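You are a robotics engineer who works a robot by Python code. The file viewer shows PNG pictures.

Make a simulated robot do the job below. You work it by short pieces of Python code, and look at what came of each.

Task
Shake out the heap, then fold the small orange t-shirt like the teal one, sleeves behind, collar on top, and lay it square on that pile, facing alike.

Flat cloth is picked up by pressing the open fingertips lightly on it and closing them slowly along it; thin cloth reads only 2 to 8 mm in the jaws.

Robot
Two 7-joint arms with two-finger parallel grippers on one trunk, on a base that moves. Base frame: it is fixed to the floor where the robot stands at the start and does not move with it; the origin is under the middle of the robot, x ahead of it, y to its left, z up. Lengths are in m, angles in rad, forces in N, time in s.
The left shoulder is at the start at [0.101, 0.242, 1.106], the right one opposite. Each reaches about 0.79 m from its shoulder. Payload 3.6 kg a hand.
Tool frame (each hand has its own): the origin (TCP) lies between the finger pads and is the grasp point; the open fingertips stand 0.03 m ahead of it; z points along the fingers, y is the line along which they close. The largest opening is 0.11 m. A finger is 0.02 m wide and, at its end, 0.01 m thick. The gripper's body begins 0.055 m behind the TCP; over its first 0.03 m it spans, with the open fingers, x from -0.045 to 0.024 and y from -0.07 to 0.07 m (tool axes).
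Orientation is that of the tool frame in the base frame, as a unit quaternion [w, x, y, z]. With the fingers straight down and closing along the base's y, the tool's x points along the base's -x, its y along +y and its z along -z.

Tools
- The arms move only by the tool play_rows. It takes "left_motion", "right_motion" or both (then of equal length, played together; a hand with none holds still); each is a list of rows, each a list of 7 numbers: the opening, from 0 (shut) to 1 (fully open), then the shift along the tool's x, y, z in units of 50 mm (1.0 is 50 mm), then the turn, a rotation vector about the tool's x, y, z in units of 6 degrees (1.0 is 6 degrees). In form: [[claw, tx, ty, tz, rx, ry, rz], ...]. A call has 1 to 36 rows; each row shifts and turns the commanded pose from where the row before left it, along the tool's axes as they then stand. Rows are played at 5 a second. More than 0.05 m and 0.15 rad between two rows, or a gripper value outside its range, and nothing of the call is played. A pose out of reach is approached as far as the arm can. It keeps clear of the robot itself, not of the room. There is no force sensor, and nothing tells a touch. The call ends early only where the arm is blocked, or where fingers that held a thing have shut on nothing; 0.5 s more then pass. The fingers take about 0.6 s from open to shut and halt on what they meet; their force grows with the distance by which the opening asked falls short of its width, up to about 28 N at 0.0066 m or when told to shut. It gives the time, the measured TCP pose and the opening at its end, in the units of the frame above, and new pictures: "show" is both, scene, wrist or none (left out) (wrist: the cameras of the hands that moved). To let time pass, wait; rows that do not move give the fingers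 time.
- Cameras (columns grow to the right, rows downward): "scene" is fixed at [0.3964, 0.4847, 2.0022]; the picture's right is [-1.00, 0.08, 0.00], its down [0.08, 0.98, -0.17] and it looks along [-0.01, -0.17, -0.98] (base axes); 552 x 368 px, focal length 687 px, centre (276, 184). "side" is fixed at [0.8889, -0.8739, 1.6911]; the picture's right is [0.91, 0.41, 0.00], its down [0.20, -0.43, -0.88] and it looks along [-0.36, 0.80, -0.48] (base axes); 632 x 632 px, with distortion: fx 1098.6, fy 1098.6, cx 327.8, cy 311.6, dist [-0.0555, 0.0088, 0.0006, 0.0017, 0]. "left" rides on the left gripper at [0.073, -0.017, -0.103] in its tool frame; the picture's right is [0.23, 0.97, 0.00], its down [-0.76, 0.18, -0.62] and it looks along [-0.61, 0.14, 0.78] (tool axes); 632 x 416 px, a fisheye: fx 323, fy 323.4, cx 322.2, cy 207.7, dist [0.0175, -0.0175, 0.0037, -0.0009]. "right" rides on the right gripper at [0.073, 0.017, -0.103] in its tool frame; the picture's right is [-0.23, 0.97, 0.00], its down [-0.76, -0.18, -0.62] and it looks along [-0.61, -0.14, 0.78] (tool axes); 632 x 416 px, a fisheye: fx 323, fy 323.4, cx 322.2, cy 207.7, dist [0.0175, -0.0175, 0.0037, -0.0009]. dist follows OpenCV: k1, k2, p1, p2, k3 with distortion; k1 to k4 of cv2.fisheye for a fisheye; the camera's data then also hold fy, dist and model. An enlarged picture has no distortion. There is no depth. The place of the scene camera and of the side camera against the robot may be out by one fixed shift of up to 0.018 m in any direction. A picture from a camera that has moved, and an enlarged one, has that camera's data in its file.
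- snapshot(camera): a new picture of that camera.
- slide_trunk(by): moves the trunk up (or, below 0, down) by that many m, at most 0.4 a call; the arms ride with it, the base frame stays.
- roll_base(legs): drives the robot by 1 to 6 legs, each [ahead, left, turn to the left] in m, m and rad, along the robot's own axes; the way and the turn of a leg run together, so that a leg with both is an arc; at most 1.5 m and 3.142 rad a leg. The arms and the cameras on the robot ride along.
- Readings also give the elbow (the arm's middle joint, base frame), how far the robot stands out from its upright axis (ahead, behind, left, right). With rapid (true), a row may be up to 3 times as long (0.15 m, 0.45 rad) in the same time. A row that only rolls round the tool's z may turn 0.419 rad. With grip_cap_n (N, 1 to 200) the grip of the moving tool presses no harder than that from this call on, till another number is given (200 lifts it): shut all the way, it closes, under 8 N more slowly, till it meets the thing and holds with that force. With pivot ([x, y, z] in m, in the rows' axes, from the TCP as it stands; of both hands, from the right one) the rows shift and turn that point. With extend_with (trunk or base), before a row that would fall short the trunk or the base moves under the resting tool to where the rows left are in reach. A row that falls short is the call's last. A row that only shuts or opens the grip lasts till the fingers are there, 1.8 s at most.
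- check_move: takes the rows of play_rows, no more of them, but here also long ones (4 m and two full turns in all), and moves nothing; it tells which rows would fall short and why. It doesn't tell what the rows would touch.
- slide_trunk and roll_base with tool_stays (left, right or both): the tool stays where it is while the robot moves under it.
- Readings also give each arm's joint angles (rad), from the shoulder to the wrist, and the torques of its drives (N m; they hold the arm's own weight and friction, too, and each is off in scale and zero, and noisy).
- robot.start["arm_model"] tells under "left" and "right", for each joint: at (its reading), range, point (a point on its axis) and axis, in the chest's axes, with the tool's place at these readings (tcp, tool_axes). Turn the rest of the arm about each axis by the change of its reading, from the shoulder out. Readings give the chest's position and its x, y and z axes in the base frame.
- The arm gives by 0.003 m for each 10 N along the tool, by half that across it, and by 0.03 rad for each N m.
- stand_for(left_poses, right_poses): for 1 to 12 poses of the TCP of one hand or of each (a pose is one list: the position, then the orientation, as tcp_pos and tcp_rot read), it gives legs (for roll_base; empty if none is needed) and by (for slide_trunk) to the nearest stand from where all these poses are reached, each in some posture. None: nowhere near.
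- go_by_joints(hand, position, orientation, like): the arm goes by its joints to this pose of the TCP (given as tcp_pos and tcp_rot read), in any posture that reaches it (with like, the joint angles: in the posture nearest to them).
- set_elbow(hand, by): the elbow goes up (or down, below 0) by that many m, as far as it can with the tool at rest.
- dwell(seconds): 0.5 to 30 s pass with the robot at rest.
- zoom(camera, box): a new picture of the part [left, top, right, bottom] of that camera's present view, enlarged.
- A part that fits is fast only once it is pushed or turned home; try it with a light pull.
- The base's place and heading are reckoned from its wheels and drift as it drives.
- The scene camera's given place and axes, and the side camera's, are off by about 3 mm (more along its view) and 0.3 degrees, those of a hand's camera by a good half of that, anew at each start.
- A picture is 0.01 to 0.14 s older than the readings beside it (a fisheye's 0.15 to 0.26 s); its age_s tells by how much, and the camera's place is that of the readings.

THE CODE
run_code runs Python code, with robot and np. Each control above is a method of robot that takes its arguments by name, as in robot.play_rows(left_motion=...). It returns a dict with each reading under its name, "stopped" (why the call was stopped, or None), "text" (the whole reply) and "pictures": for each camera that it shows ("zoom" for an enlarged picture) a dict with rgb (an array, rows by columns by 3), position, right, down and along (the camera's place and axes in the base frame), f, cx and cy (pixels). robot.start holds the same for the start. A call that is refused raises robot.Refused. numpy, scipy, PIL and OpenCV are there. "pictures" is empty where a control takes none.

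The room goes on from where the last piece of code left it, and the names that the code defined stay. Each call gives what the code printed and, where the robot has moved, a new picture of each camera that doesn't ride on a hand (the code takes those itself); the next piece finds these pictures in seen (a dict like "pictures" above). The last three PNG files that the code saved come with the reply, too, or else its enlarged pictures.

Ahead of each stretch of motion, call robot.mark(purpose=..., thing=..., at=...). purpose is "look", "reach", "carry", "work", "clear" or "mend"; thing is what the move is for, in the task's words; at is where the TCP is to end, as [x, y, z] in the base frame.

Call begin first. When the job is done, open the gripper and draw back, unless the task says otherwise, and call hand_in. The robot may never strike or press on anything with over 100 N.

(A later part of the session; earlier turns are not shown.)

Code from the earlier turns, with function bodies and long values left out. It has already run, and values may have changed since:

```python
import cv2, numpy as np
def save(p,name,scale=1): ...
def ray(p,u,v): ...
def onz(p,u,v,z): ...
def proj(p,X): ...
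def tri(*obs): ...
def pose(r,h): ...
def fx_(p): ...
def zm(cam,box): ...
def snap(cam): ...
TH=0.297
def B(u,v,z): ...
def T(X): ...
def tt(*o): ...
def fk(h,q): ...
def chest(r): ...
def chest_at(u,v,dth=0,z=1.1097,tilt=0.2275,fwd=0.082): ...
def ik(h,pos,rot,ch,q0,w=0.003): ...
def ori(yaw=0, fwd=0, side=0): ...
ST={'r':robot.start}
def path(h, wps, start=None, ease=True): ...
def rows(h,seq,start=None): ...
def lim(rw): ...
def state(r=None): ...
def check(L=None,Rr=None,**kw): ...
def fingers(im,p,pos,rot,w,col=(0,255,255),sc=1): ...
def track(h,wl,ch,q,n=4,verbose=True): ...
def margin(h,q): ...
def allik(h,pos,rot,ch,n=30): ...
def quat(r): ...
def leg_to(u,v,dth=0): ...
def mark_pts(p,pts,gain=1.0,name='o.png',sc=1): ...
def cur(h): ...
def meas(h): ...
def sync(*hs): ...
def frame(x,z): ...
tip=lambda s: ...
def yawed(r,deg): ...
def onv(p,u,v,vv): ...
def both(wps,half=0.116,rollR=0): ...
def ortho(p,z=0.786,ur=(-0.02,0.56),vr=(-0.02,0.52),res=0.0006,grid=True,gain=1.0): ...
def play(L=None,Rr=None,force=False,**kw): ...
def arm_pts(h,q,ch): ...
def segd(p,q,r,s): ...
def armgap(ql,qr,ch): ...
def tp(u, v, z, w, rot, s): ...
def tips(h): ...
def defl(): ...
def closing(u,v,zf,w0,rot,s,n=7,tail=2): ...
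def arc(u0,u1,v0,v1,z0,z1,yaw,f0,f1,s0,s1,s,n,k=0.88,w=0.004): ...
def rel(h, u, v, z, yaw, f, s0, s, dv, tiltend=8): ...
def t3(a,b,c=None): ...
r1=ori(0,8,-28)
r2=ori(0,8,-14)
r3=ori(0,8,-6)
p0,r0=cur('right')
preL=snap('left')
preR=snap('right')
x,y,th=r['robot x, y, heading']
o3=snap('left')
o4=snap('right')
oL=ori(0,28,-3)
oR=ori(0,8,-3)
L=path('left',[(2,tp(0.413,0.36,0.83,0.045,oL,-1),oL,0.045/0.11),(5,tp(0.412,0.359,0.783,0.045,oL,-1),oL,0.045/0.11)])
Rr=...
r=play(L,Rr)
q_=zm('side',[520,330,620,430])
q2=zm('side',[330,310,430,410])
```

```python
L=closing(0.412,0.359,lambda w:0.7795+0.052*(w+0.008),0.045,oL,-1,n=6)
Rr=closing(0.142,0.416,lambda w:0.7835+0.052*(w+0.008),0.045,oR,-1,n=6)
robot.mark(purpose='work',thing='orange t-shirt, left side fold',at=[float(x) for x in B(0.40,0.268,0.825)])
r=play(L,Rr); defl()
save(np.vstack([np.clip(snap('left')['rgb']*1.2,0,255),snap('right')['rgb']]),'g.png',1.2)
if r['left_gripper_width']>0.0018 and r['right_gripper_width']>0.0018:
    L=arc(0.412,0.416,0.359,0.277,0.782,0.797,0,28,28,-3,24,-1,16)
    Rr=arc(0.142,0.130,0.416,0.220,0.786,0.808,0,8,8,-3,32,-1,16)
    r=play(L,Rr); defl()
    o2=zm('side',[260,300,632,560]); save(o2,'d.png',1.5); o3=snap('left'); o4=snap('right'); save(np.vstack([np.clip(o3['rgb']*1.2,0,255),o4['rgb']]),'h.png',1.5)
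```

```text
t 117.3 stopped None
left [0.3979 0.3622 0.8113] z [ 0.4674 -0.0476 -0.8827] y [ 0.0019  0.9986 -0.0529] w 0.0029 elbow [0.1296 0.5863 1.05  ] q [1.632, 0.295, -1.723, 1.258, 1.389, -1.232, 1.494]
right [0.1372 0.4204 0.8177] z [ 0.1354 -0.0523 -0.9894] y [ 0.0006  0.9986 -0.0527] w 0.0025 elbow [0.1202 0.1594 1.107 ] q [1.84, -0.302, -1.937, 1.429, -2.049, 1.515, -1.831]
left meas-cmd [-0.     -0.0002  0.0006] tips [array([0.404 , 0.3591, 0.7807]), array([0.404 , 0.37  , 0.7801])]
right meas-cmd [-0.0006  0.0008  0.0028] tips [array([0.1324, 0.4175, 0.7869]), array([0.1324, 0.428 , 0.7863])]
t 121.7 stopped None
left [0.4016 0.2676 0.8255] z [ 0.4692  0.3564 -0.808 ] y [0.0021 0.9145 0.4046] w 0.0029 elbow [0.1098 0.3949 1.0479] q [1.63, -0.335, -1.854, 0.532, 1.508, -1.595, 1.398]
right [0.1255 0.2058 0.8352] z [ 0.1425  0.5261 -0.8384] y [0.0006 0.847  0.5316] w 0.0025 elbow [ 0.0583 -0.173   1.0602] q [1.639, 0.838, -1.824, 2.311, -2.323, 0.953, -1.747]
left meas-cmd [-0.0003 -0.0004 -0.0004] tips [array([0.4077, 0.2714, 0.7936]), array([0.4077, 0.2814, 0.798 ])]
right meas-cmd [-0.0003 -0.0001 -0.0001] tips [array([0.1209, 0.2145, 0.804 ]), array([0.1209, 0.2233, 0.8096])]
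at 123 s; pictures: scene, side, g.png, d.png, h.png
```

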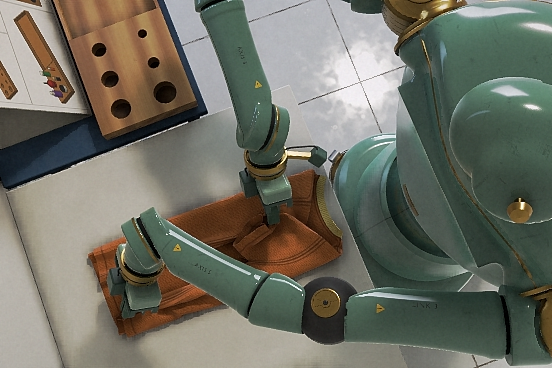

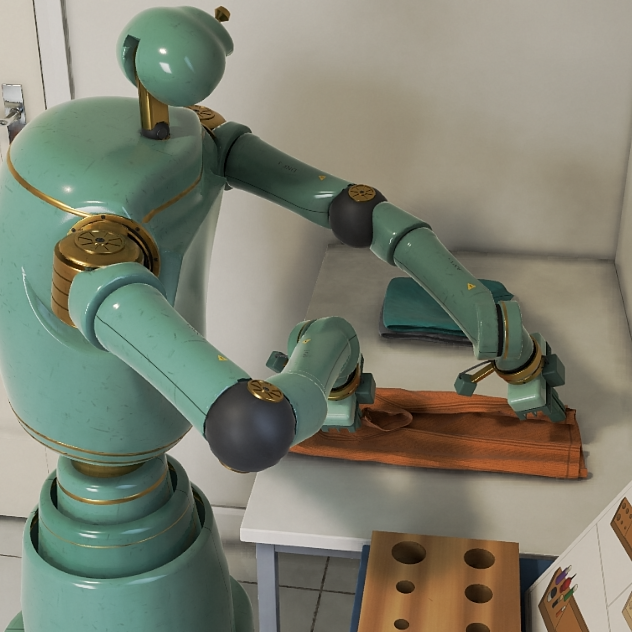

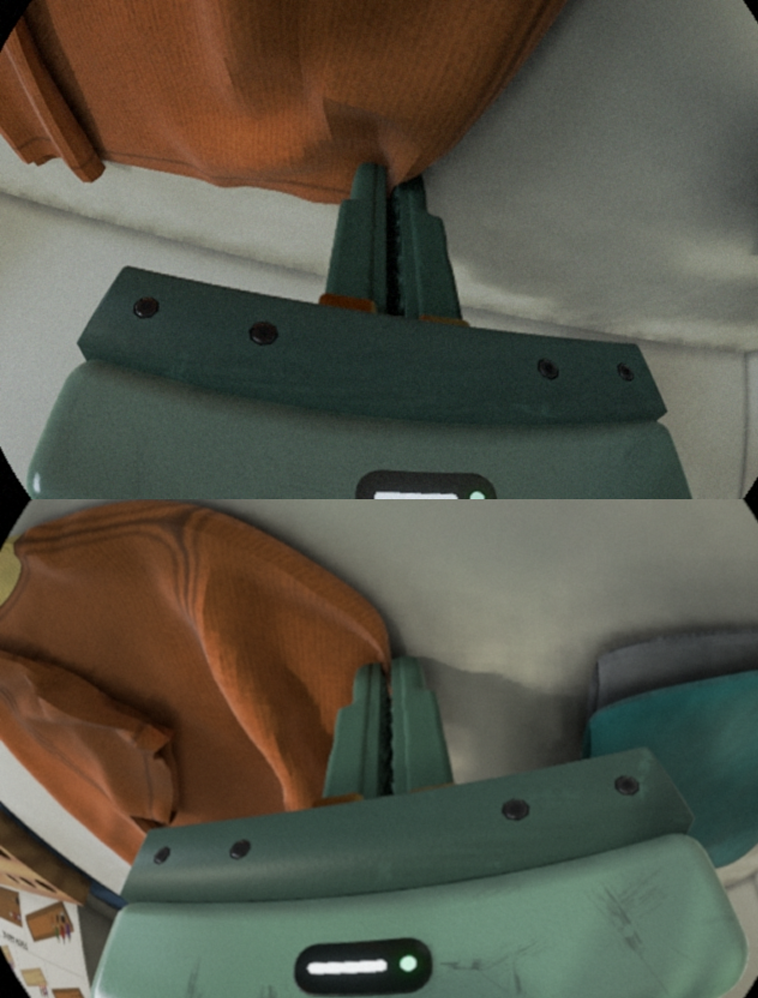

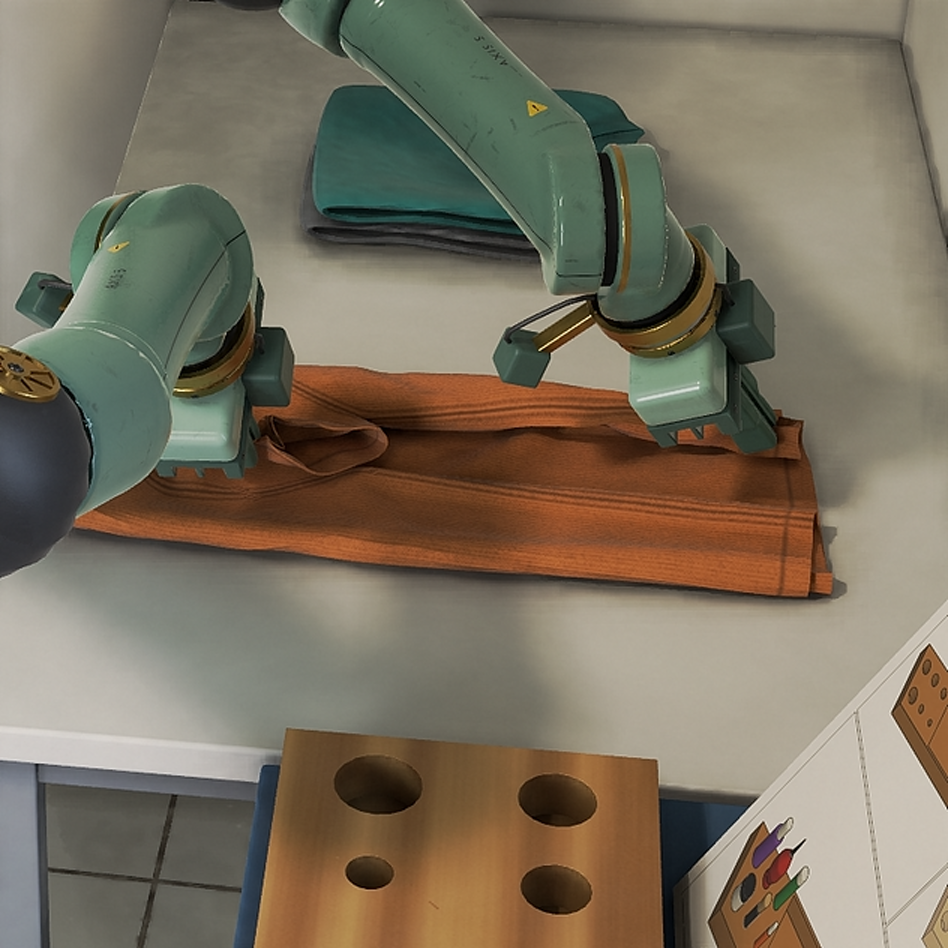

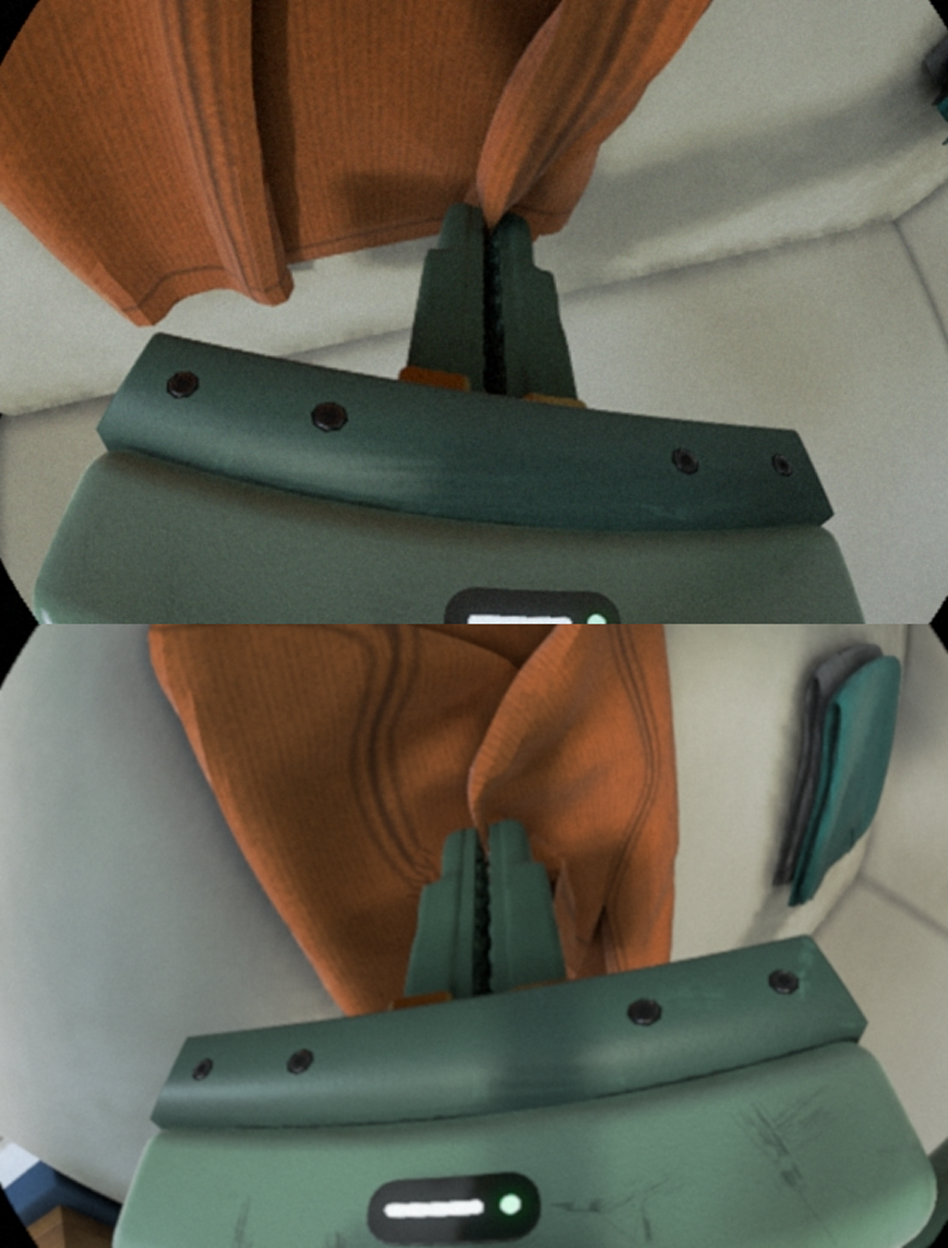

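```python
o1=zm('scene',[40,120,400,368]); save(ortho(o1,0.79,(-0.02,0.48),(0.1,0.4),0.0005),'a.png')
```

```text
at 124 s; pictures: a.png
```

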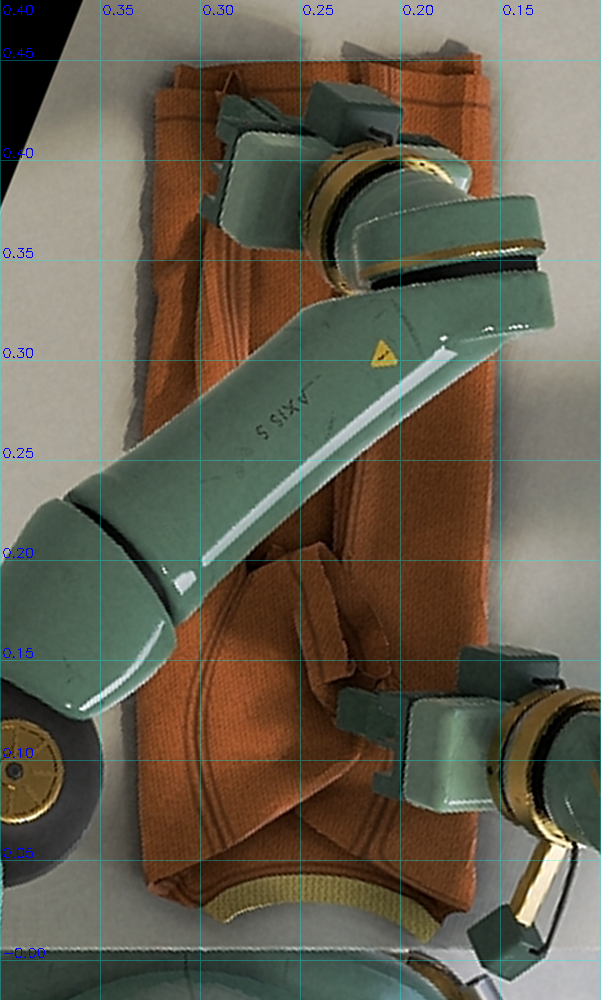

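```python
oLh=ori(-90,3,-15); oRh=ori(-90,3,15)
r1=ori(0,28,22); r2=ori(0,28,13); r3=ori(0,28,7)
L=path('left',[(2,tp(0.416,0.275,0.797,0.004,r1,-1),r1,0),(5,tp(0.416,0.279,0.801,0.026,r2,1),r2,0.236),(9,tp(0.416,0.252,0.800,0.028,r3,1),r3,0.25),(12,B(0.39,0.245,0.88),ori(-5,24,0),0.35),
  (20,B(0.22,0.33,0.91),ori(-50,12,-10),0.42),(28,B(0.05,0.325,0.875),oLh,0.45)])
r1=ori(0,8,30); r2=ori(0,8,15); r3=ori(0,8,8)
Rr=path('right',[(2,tp(0.130,0.212,0.806,0.004,r1,-1),r1,0),(5,tp(0.130,0.215,0.809,0.026,r2,1),r2,0.236),(9,tp(0.130,0.19,0.806,0.028,r3,1),r3,0.25),(12,B(0.12,0.16,0.88),ori(-5,6,6),0.35),
  (20,B(0.075,0.14,0.895),ori(-50,4,12),0.42),(28,B(0.04,0.165,0.88),oRh,0.45)])
check(L,Rr)
robot.mark(purpose='reach',thing='orange t-shirt, shoulders',at=[float(x) for x in B(0.045,0.17,0.815)])
r=play(L,Rr)
o1=zm('scene',[40,120,400,368]); save(ortho(o1,0.79,(-0.02,0.48),(0.1,0.4),0.0005),'a.png')
o2=zm('side',[260,300,632,560]); save(o2,'d.png',1.5); o3=snap('left'); o4=snap('right'); save(np.vstack([np.clip(o3['rgb']*1.2,0,255),o4['rgb']]),'h.png',1.5)
```

```text
L 28 (np.float64(0.0296), np.float64(0.103))
R 28 (np.float64(0.0215), np.float64(0.102))
right hand would fall short: row 21, 22, 23, 24, 25, 27 (row 21: joint 4 at its end (1 is at the shoulder); short by 0.007 m and 0.087 rad; the last pose is in reach with the trunk moved by 0.05 m; with extend_with the robot looks for a place from which the rows are in reach)
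NOT PLAYED: right hand would fall short: row 21, 22, 23, 24, 25, 27 (row 21: joint 4 at its end (1 is at the shoulder); short by 0.007 m and 0.087 rad; the last pose is in reach with the trunk moved by 0.05 m; with extend_with the robot looks for a place from which the rows are in reach)
Traceback (most recent call last):
  File "code66", line 11, in <module>
    r=play(L,Rr)
  File "code49", line 8, in play
    print('NOT PLAYED:',t); raise RuntimeError('short')
                            ^^^^^^^^^^^^^^^^^^^^^^^^^^^
RuntimeError: short
at 124 s; pictures: scene, side
```

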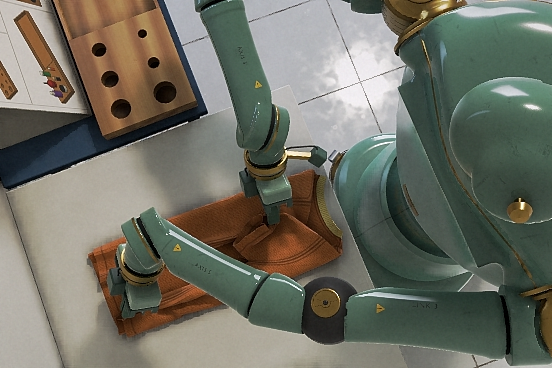

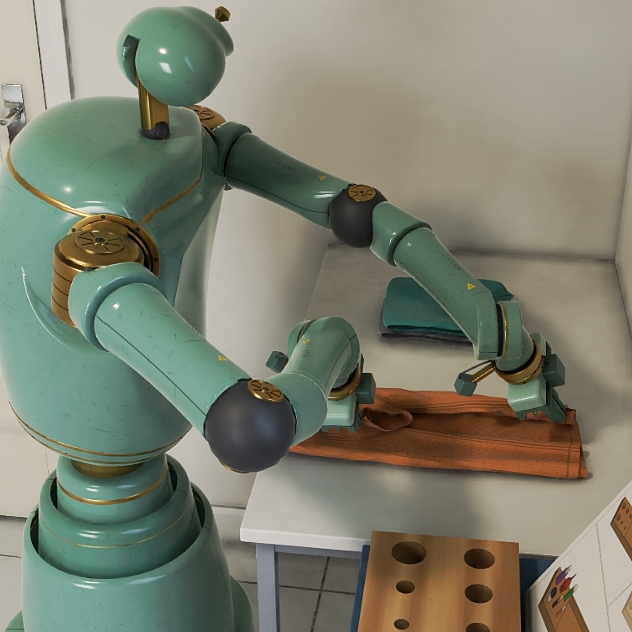

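```python
def mk(sr,sl,fh,zh):
    oLh=ori(-90,fh,-sl); oRh=ori(-90,fh,sr)
    r1=ori(0,28,22); r2=ori(0,28,13); r3=ori(0,28,7)
    L=path('left',[(2,tp(0.416,0.275,0.797,0.004,r1,-1),r1,0),(5,tp(0.416,0.279,0.801,0.026,r2,1),r2,0.236),(9,tp(0.416,0.252,0.800,0.028,r3,1),r3,0.25),(12,B(0.39,0.245,0.88),ori(-5,24,0),0.35),
      (20,B(0.22,0.33,0.90),ori(-50,10,-10),0.42),(28,B(0.052,0.328,zh),oLh,0.45)])
    r1=ori(0,8,30); r2=ori(0,8,15); r3=ori(0,8,8)
    Rr=path('right',[(2,tp(0.130,0.212,0.806,0.004,r1,-1),r1,0),(5,tp(0.130,0.215,0.809,0.026,r2,1),r2,0.236),(9,tp(0.130,0.19,0.806,0.028,r3,1),r3,0.25),(12,B(0.125,0.165,0.875),ori(-5,4,5),0.35),
      (20,B(0.095,0.16,0.88),ori(-50,-2,sr),0.42),(28,B(0.045,0.172,zh),oRh,0.45)])
    a_=ori(-90,3,-sl); b_=ori(-90,3,sr)
    L2=path('left',[(4,tp(0.068,0.312,0.783,0.05,a_,1),a_,0.45)],start=L[-1][:2]); R2=path('right',[(4,tp(0.06,0.175,0.787,0.05,b_,1),b_,0.45)],start=Rr[-1][:2])
    return L,Rr,L2,R2
for cfg in [(3,22,-6,0.862),(8,18,-6,0.862),(0,22,-8,0.865)]:
    L,Rr,L2,R2=mk(*cfg); print(cfg); check(L+L2,Rr+R2)
```

```text
(3, 22, -6, 0.862)
L 32 (np.float64(0.0295), np.float64(0.112))
R 32 (np.float64(0.0192), np.float64(0.102))
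every row is in reach
(8, 18, -6, 0.862)
L 32 (np.float64(0.0295), np.float64(0.11))
R 32 (np.float64(0.0192), np.float64(0.102))
every row is in reach
(0, 22, -8, 0.865)
L 32 (np.float64(0.0295), np.float64(0.114))
R 32 (np.float64(0.0192), np.float64(0.103))
every row is in reach
at 124 s; pictures: scene, side
```

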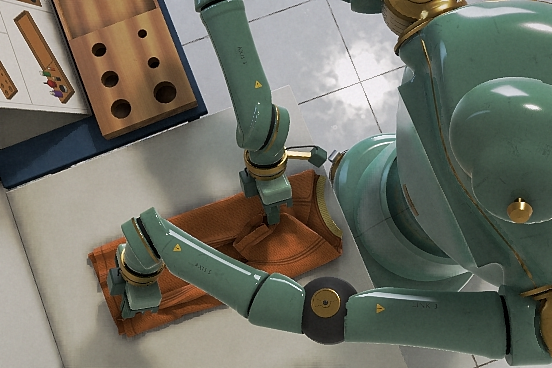

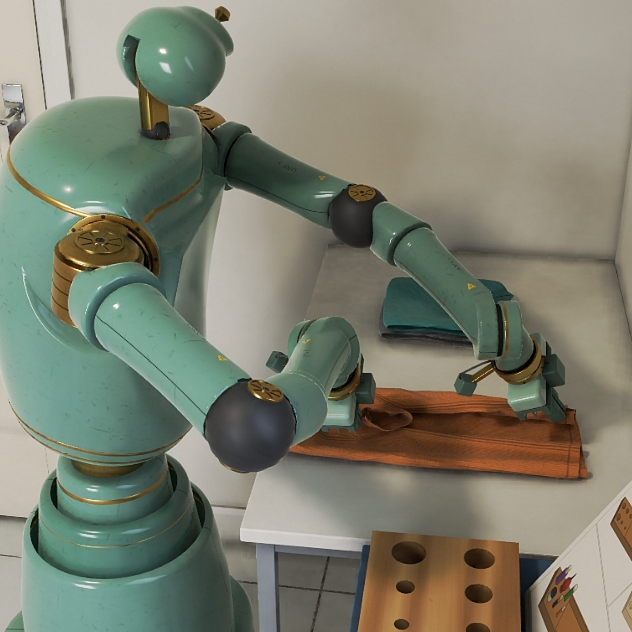

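```python
L,Rr,L2,R2=mk(8,18,-6,0.862)
r=play(L,Rr)
o1=zm('scene',[40,120,400,368]); save(ortho(o1,0.79,(-0.02,0.48),(0.1,0.4),0.0005),'a.png')
o2=zm('side',[260,300,632,560]); save(o2,'d.png',1.5); o3=snap('left'); o4=snap('right'); save(np.vstack([np.clip(o3['rgb']*1.2,0,255),o4['rgb']]),'h.png',1.5)
```

```text
t 130.2 stopped None
left [0.0518 0.3287 0.8614] z [-0.1061 -0.3065 -0.9459] y [ 0.9944 -0.0312 -0.1014] w 0.0486 elbow [0.0962 0.6752 1.0501] q [1.604, 0.597, -1.628, 2.354, 1.813, -1.471, 0.586]
right [0.0448 0.1729 0.8622] z [-0.1073  0.1411 -0.9842] y [ 0.9942  0.0113 -0.1068] w 0.0506 elbow [ 0.0843 -0.1426  1.0649] q [1.655, 0.714, -1.658, 2.438, -2.194, 1.651, -0.344]
at 130 s; pictures: scene, side, a.png, d.png, h.png
```

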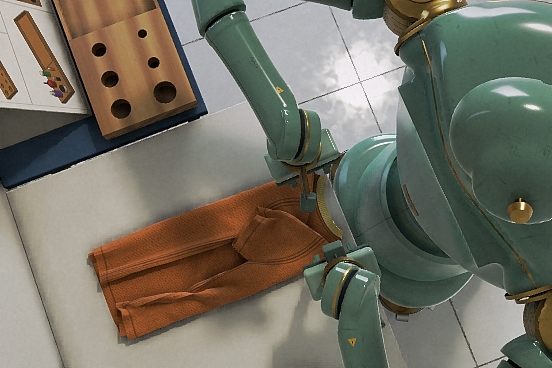

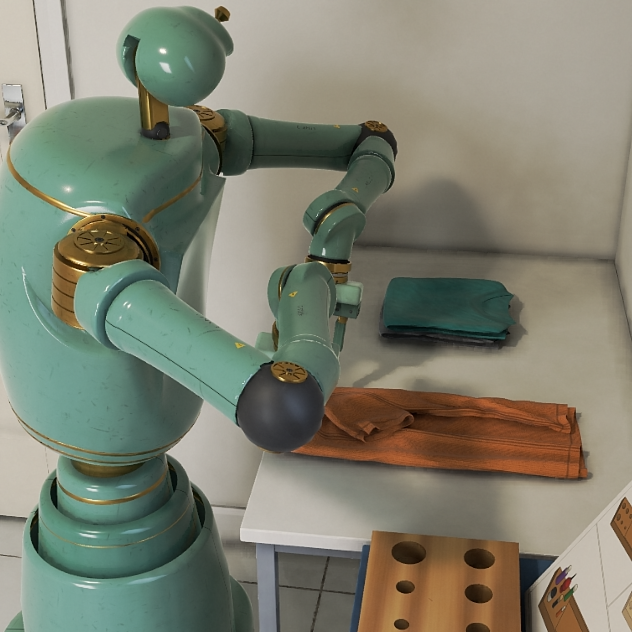

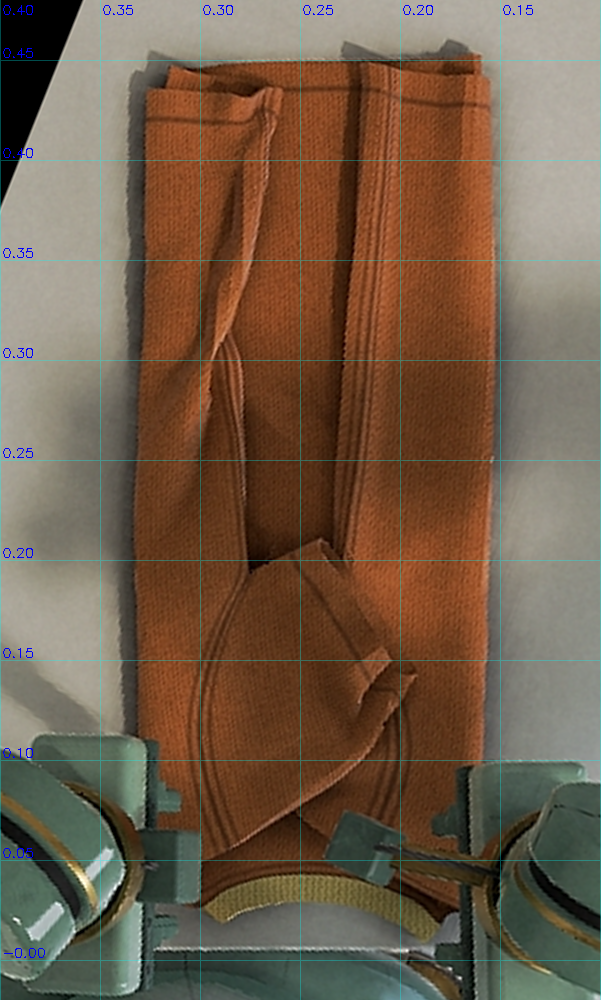

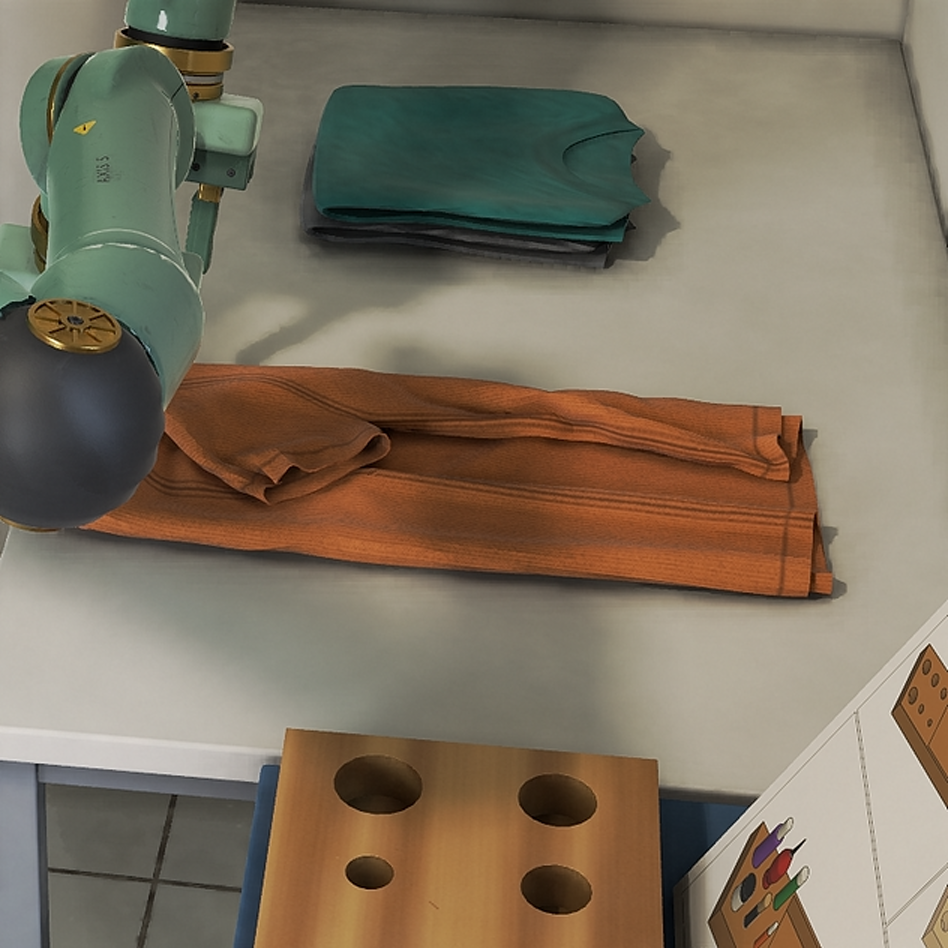

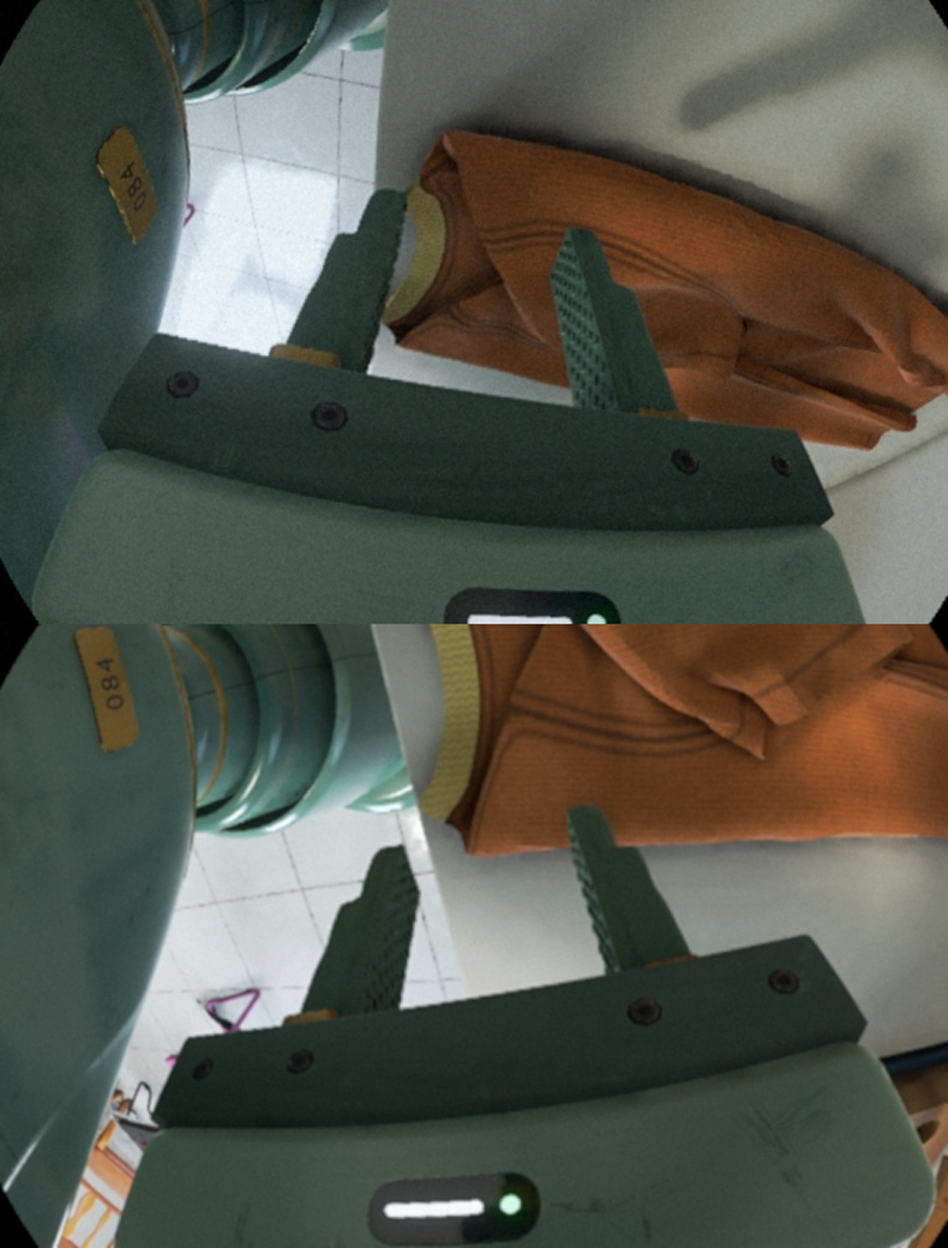

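```python
a_=ortho(o3,0.784,(-0.02,0.12),(0.22,0.36),0.0002,gain=1.3); b_=ortho(o4,0.789,(-0.02,0.12),(0.12,0.26),0.0002)
save(np.hstack([a_,b_]),'a.png')
```

```text
at 130 s; pictures: a.png
```

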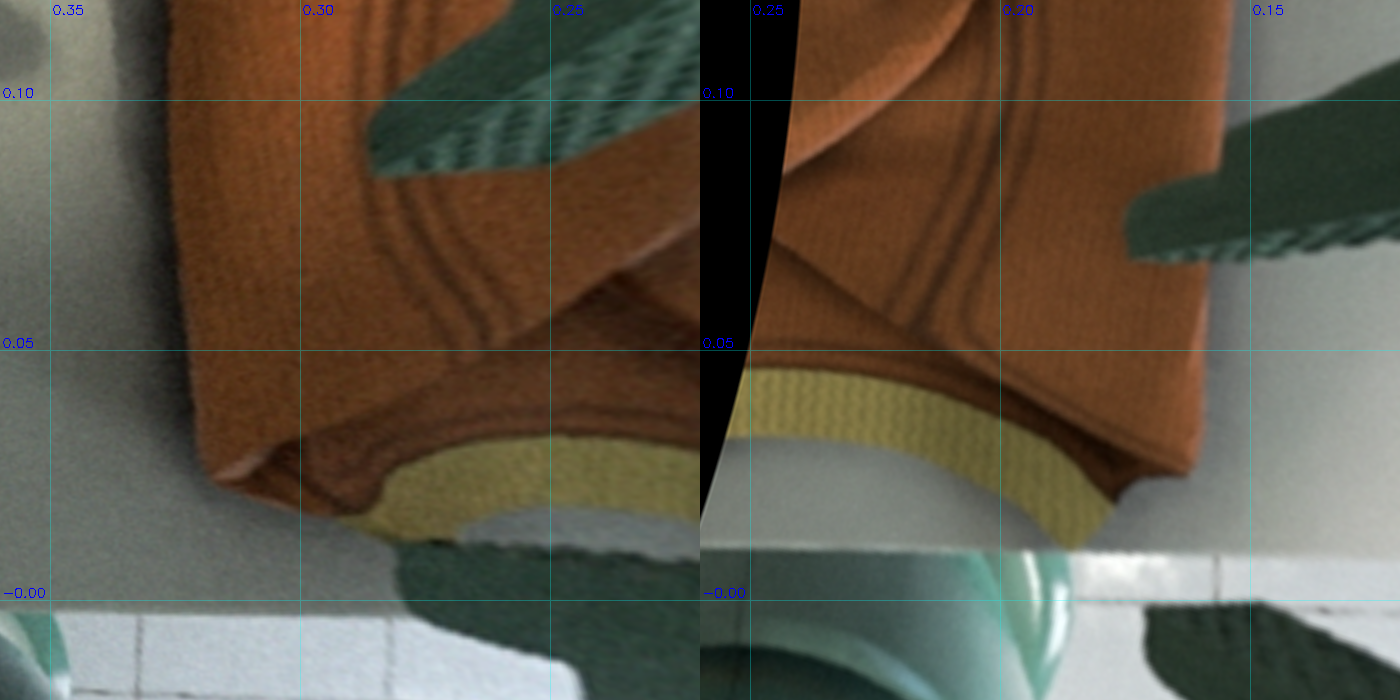

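```python
oL=ori(-90,4,-18); oR=ori(-90,4,8)
L=path('left',[(4,tp(0.058,0.305,0.7835,0.048,oL,1),oL,0.048/0.11),(5,tp(0.058,0.305,0.783,0.048,oL,1),oL,0.048/0.11)])
Rr=path('right',[(4,tp(0.061,0.172,0.7895,0.048,oR,1),oR,0.048/0.11),(5,tp(0.061,0.172,0.789,0.048,oR,1),oR,0.048/0.11)])
L+=closing(0.058,0.305,lambda w:0.779+0.07*(w+0.008),0.048,oL,1,n=7)
Rr+=closing(0.061,0.172,lambda w:0.7848+0.07*(w+0.008),0.048,oR,1,n=7)
robot.mark(purpose='reach',thing='orange t-shirt, shoulders',at=[float(x) for x in Rr[-1][0]])
r=play(L,Rr); defl()
o3=snap('left'); o4=snap('right'); save(np.vstack([np.clip(o3['rgb']*1.2,0,255),o4['rgb']]),'h.png',1.5)
```

```text
NOT PLAYED: right hand would fall short: row 4 (row 4: joint 4 at its end (1 is at the shoulder); short by 0.005 m and 0.035 rad; another posture of the arm reaches the last pose; with extend_with the robot looks for a place from which the rows are in reach)
Traceback (most recent call last):
  File "code70", line 8, in <module>
    r=play(L,Rr); defl()
  File "code49", line 8, in play
    print('NOT PLAYED:',t); raise RuntimeError('short')
                            ^^^^^^^^^^^^^^^^^^^^^^^^^^^
RuntimeError: short
at 130 s; pictures: scene, side
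```

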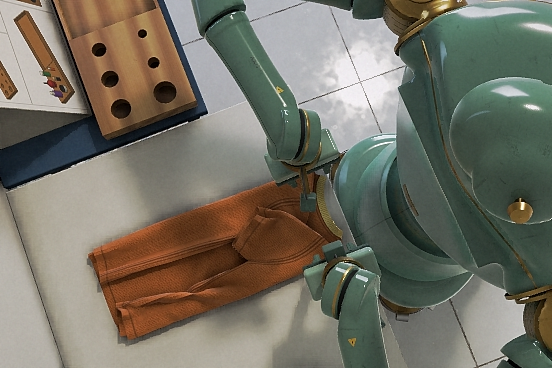

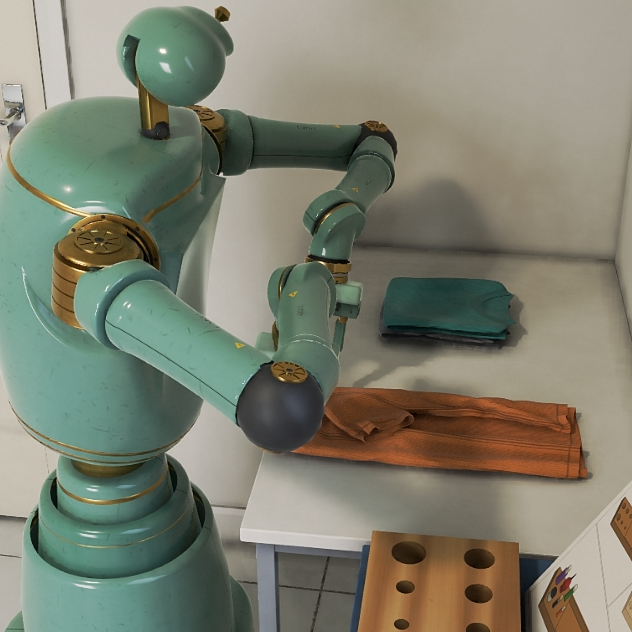

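```python
oR=ori(-90,3,4)
Rr=path('right',[(4,tp(0.062,0.172,0.7893,0.048,oR,1),oR,0.048/0.11),(5,tp(0.062,0.172,0.7885,0.048,oR,1),oR,0.048/0.11)])
Rr+=closing(0.062,0.172,lambda w:0.785+0.052*(w+0.008),0.048,oR,1,n=7)
r=play(L,Rr); defl()
o3=snap('left'); o4=snap('right'); save(np.vstack([np.clip(o3['rgb']*1.2,0,255),o4['rgb']]),'h.png',1.5)
```

```text
t 133.1 stopped None
left [0.0533 0.3145 0.8138] z [ 0.0712 -0.3136 -0.9469] y [0.9974 0.0178 0.0691] w 0.0072 elbow [0.096  0.6575 1.0128] q [1.487, 0.532, -1.733, 2.37, 1.424, -1.499, 0.759]
right [0.0571 0.171  0.8181] z [ 0.0482  0.0727 -0.9962] y [ 0.9988 -0.0061  0.0479] w 0.0073 elbow [ 0.0928 -0.125   1.052 ] q [1.627, 0.648, -1.817, 2.426, -2.499, 1.669, -0.236]
left meas-cmd [-0.0006  0.0003  0.0028] tips [array([0.0439, 0.3135, 0.7818]), array([0.059 , 0.3137, 0.7828])]
right meas-cmd [-0.0013  0.0011  0.0021] tips [array([0.0469, 0.1643, 0.787 ]), array([0.0622, 0.1642, 0.7877])]
at 133 s; pictures: scene, side, h.png
```

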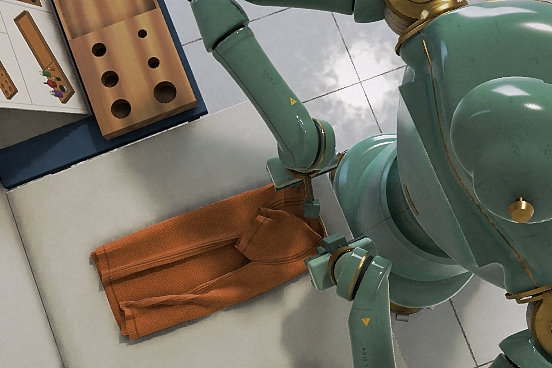

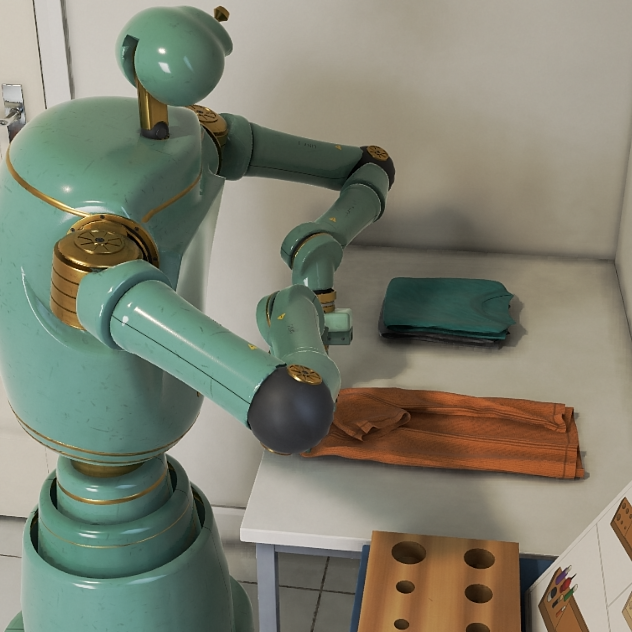

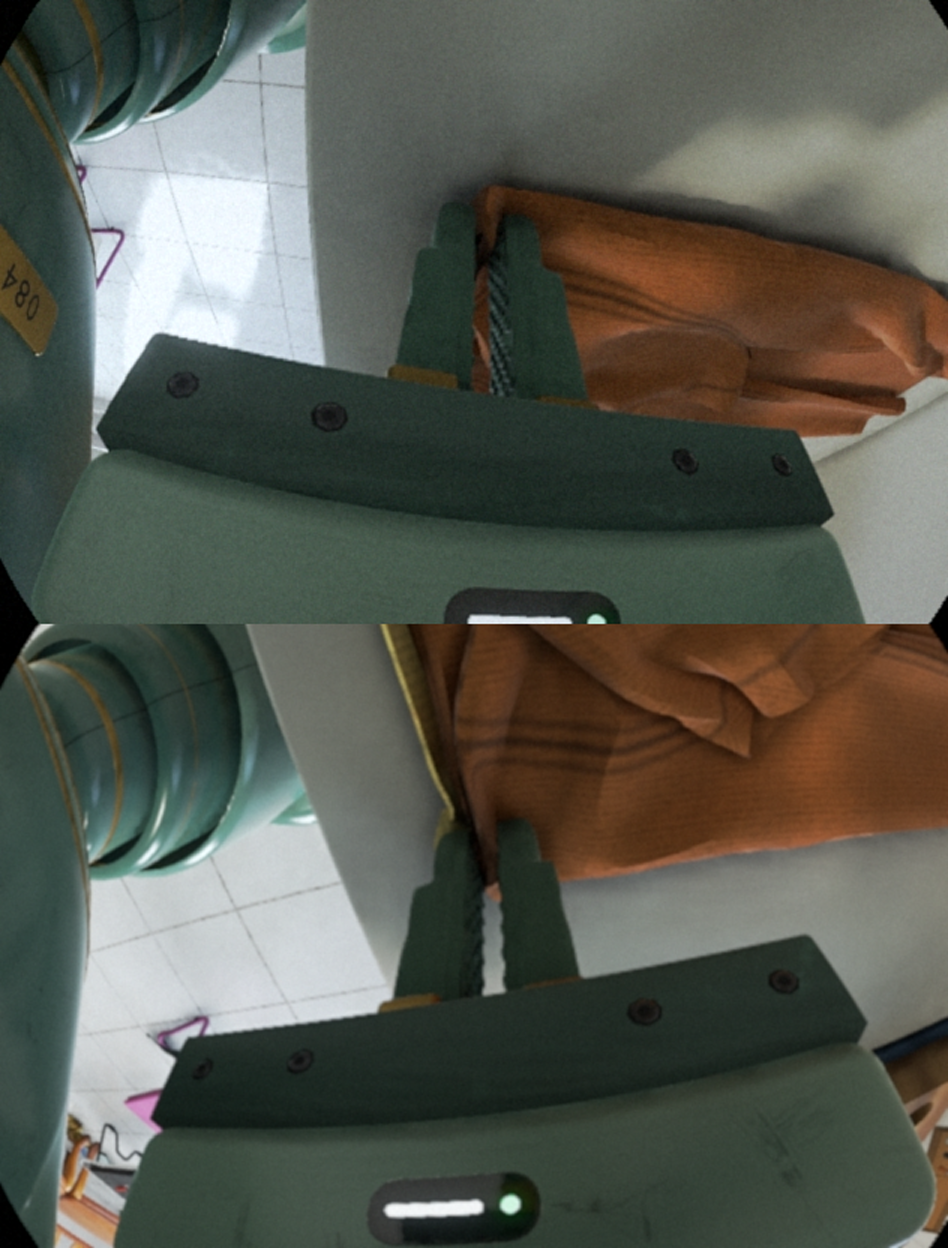

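```python
for z in (0.78,0.74,0.70): print(z,[np.round(T(onz(o3,u/1.5,v/1.5,z))[:2],3) for u,v in[(75,150),(92,220),(95,300)]],[np.round(T(onz(o4,u/1.5,(v-624)/1.5,z))[:2],3) for u,v in[(30,660),(70,760),(88,860)]])
o1=zm('scene',[40,120,400,368]); save(ortho(o1,0.79,(-0.02,0.48),(0.1,0.4),0.0005),'a.png')
```

```text
0.78 [array([-0.09 ,  0.317]), array([-0.097,  0.279]), array([-0.127,  0.214])] [array([-0.084,  0.301]), array([-0.08 ,  0.255]), array([-0.096,  0.215])]
0.74 [array([-0.133,  0.28 ]), array([-0.144,  0.229]), array([-0.185,  0.14 ])] [array([-0.125,  0.319]), array([-0.121,  0.26 ]), array([-0.141,  0.209])]
0.7 [array([-0.177,  0.243]), array([-0.191,  0.179]), array([-0.243,  0.066])] [array([-0.167,  0.337]), array([-0.162,  0.265]), array([-0.186,  0.204])]
at 133 s; pictures: a.png
```

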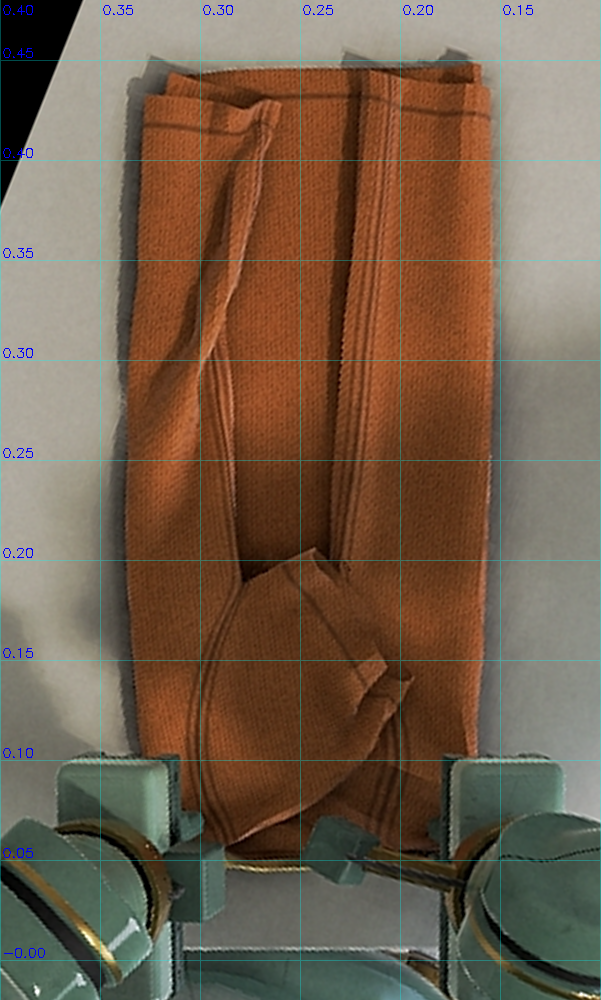

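```python
def half(h,t,u0,u1,v0,v1,z0,z1,f0,f1,side,H=0.158):
    q=0.45*(1-np.cos(np.pi*t))/2+0.55*t
    f=f0+(f1-f0)*min(1,t*2.5); rot=ori(-90,f,side)
    return tp(u0+(u1-u0)*q,v0+(v1-v0)*t,z0+(z1-z0)*t+H*np.sin(np.pi*t),0.007,rot,1),rot,0
PL=(0.059,0.392,0.305,0.301,0.783,0.800,4,-10,-18); PR=(0.063,0.403,0.172,0.168,0.788,0.806,3,-10,4)
sm=lambda x:0.5*x+0.5*(3*x*x-2*x**3)
ts=[0.43*sm(i/11) for i in range(1,12)]
L=[half('left',t,*PL) for t in ts]; Rr=[half('right',t,*PR) for t in ts]
print(T(L[-1][0]),T(Rr[-1][0]))
robot.mark(purpose='work',thing='orange t-shirt, fold in half',at=[float(x) for x in B(0.41,0.168,0.836)])
r=play(L,Rr)
r=robot.roll_base(legs=[[0.062,0,0]]); ST['r']=r; sync(); state()
x,y,th=r['robot x, y, heading']; print(T([x,y,0]),th,r['stands out'])
o2=zm('side',[300,250,632,520]); save(o2,'d.png',1.5); o3=snap('left'); o4=snap('right'); save(np.vstack([np.clip(o3['rgb']*1.2,0,255),o4['rgb']]),'h.png',1.5)
```

```text
[0.1981 0.3126 0.976 ] [0.205  0.1682 0.9806]
t 135.8 stopped None
left [0.1985 0.3119 0.9759] z [-0.1724 -0.3033 -0.9372] y [ 0.985  -0.0531 -0.164 ] w 0.0042 elbow [0.1204 0.6353 1.1241] q [1.859, 0.456, -1.489, 1.735, 2.419, -1.709, 0.197]
right [0.2046 0.1686 0.9811] z [-0.1729  0.0724 -0.9823] y [ 0.9849  0.0116 -0.1725] w 0.0061 elbow [ 0.106  -0.1028  1.1559] q [1.99, 0.567, -1.614, 1.763, -1.843, 1.941, -1.002]
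t 137.3 stopped None
left [0.2608 0.3122 0.9752] z [-0.1732 -0.3016 -0.9376] y [ 0.9849 -0.0519 -0.1652] w 0.0042 elbow [0.1812 0.6354 1.124 ] q [1.859, 0.457, -1.489, 1.737, 2.419, -1.709, 0.197]
right [0.2673 0.1687 0.9802] z [-0.1757  0.0728 -0.9818] y [ 0.9844  0.0117 -0.1753] w 0.0061 elbow [ 0.1676 -0.1028  1.1561] q [1.988, 0.569, -1.614, 1.765, -1.845, 1.939, -1.002]
[-0.2122  0.2821  0.    ] 0.305 [0.56, 0.32, 0.42, 0.45]
at 138 s; pictures: scene, side, d.png, h.png
```

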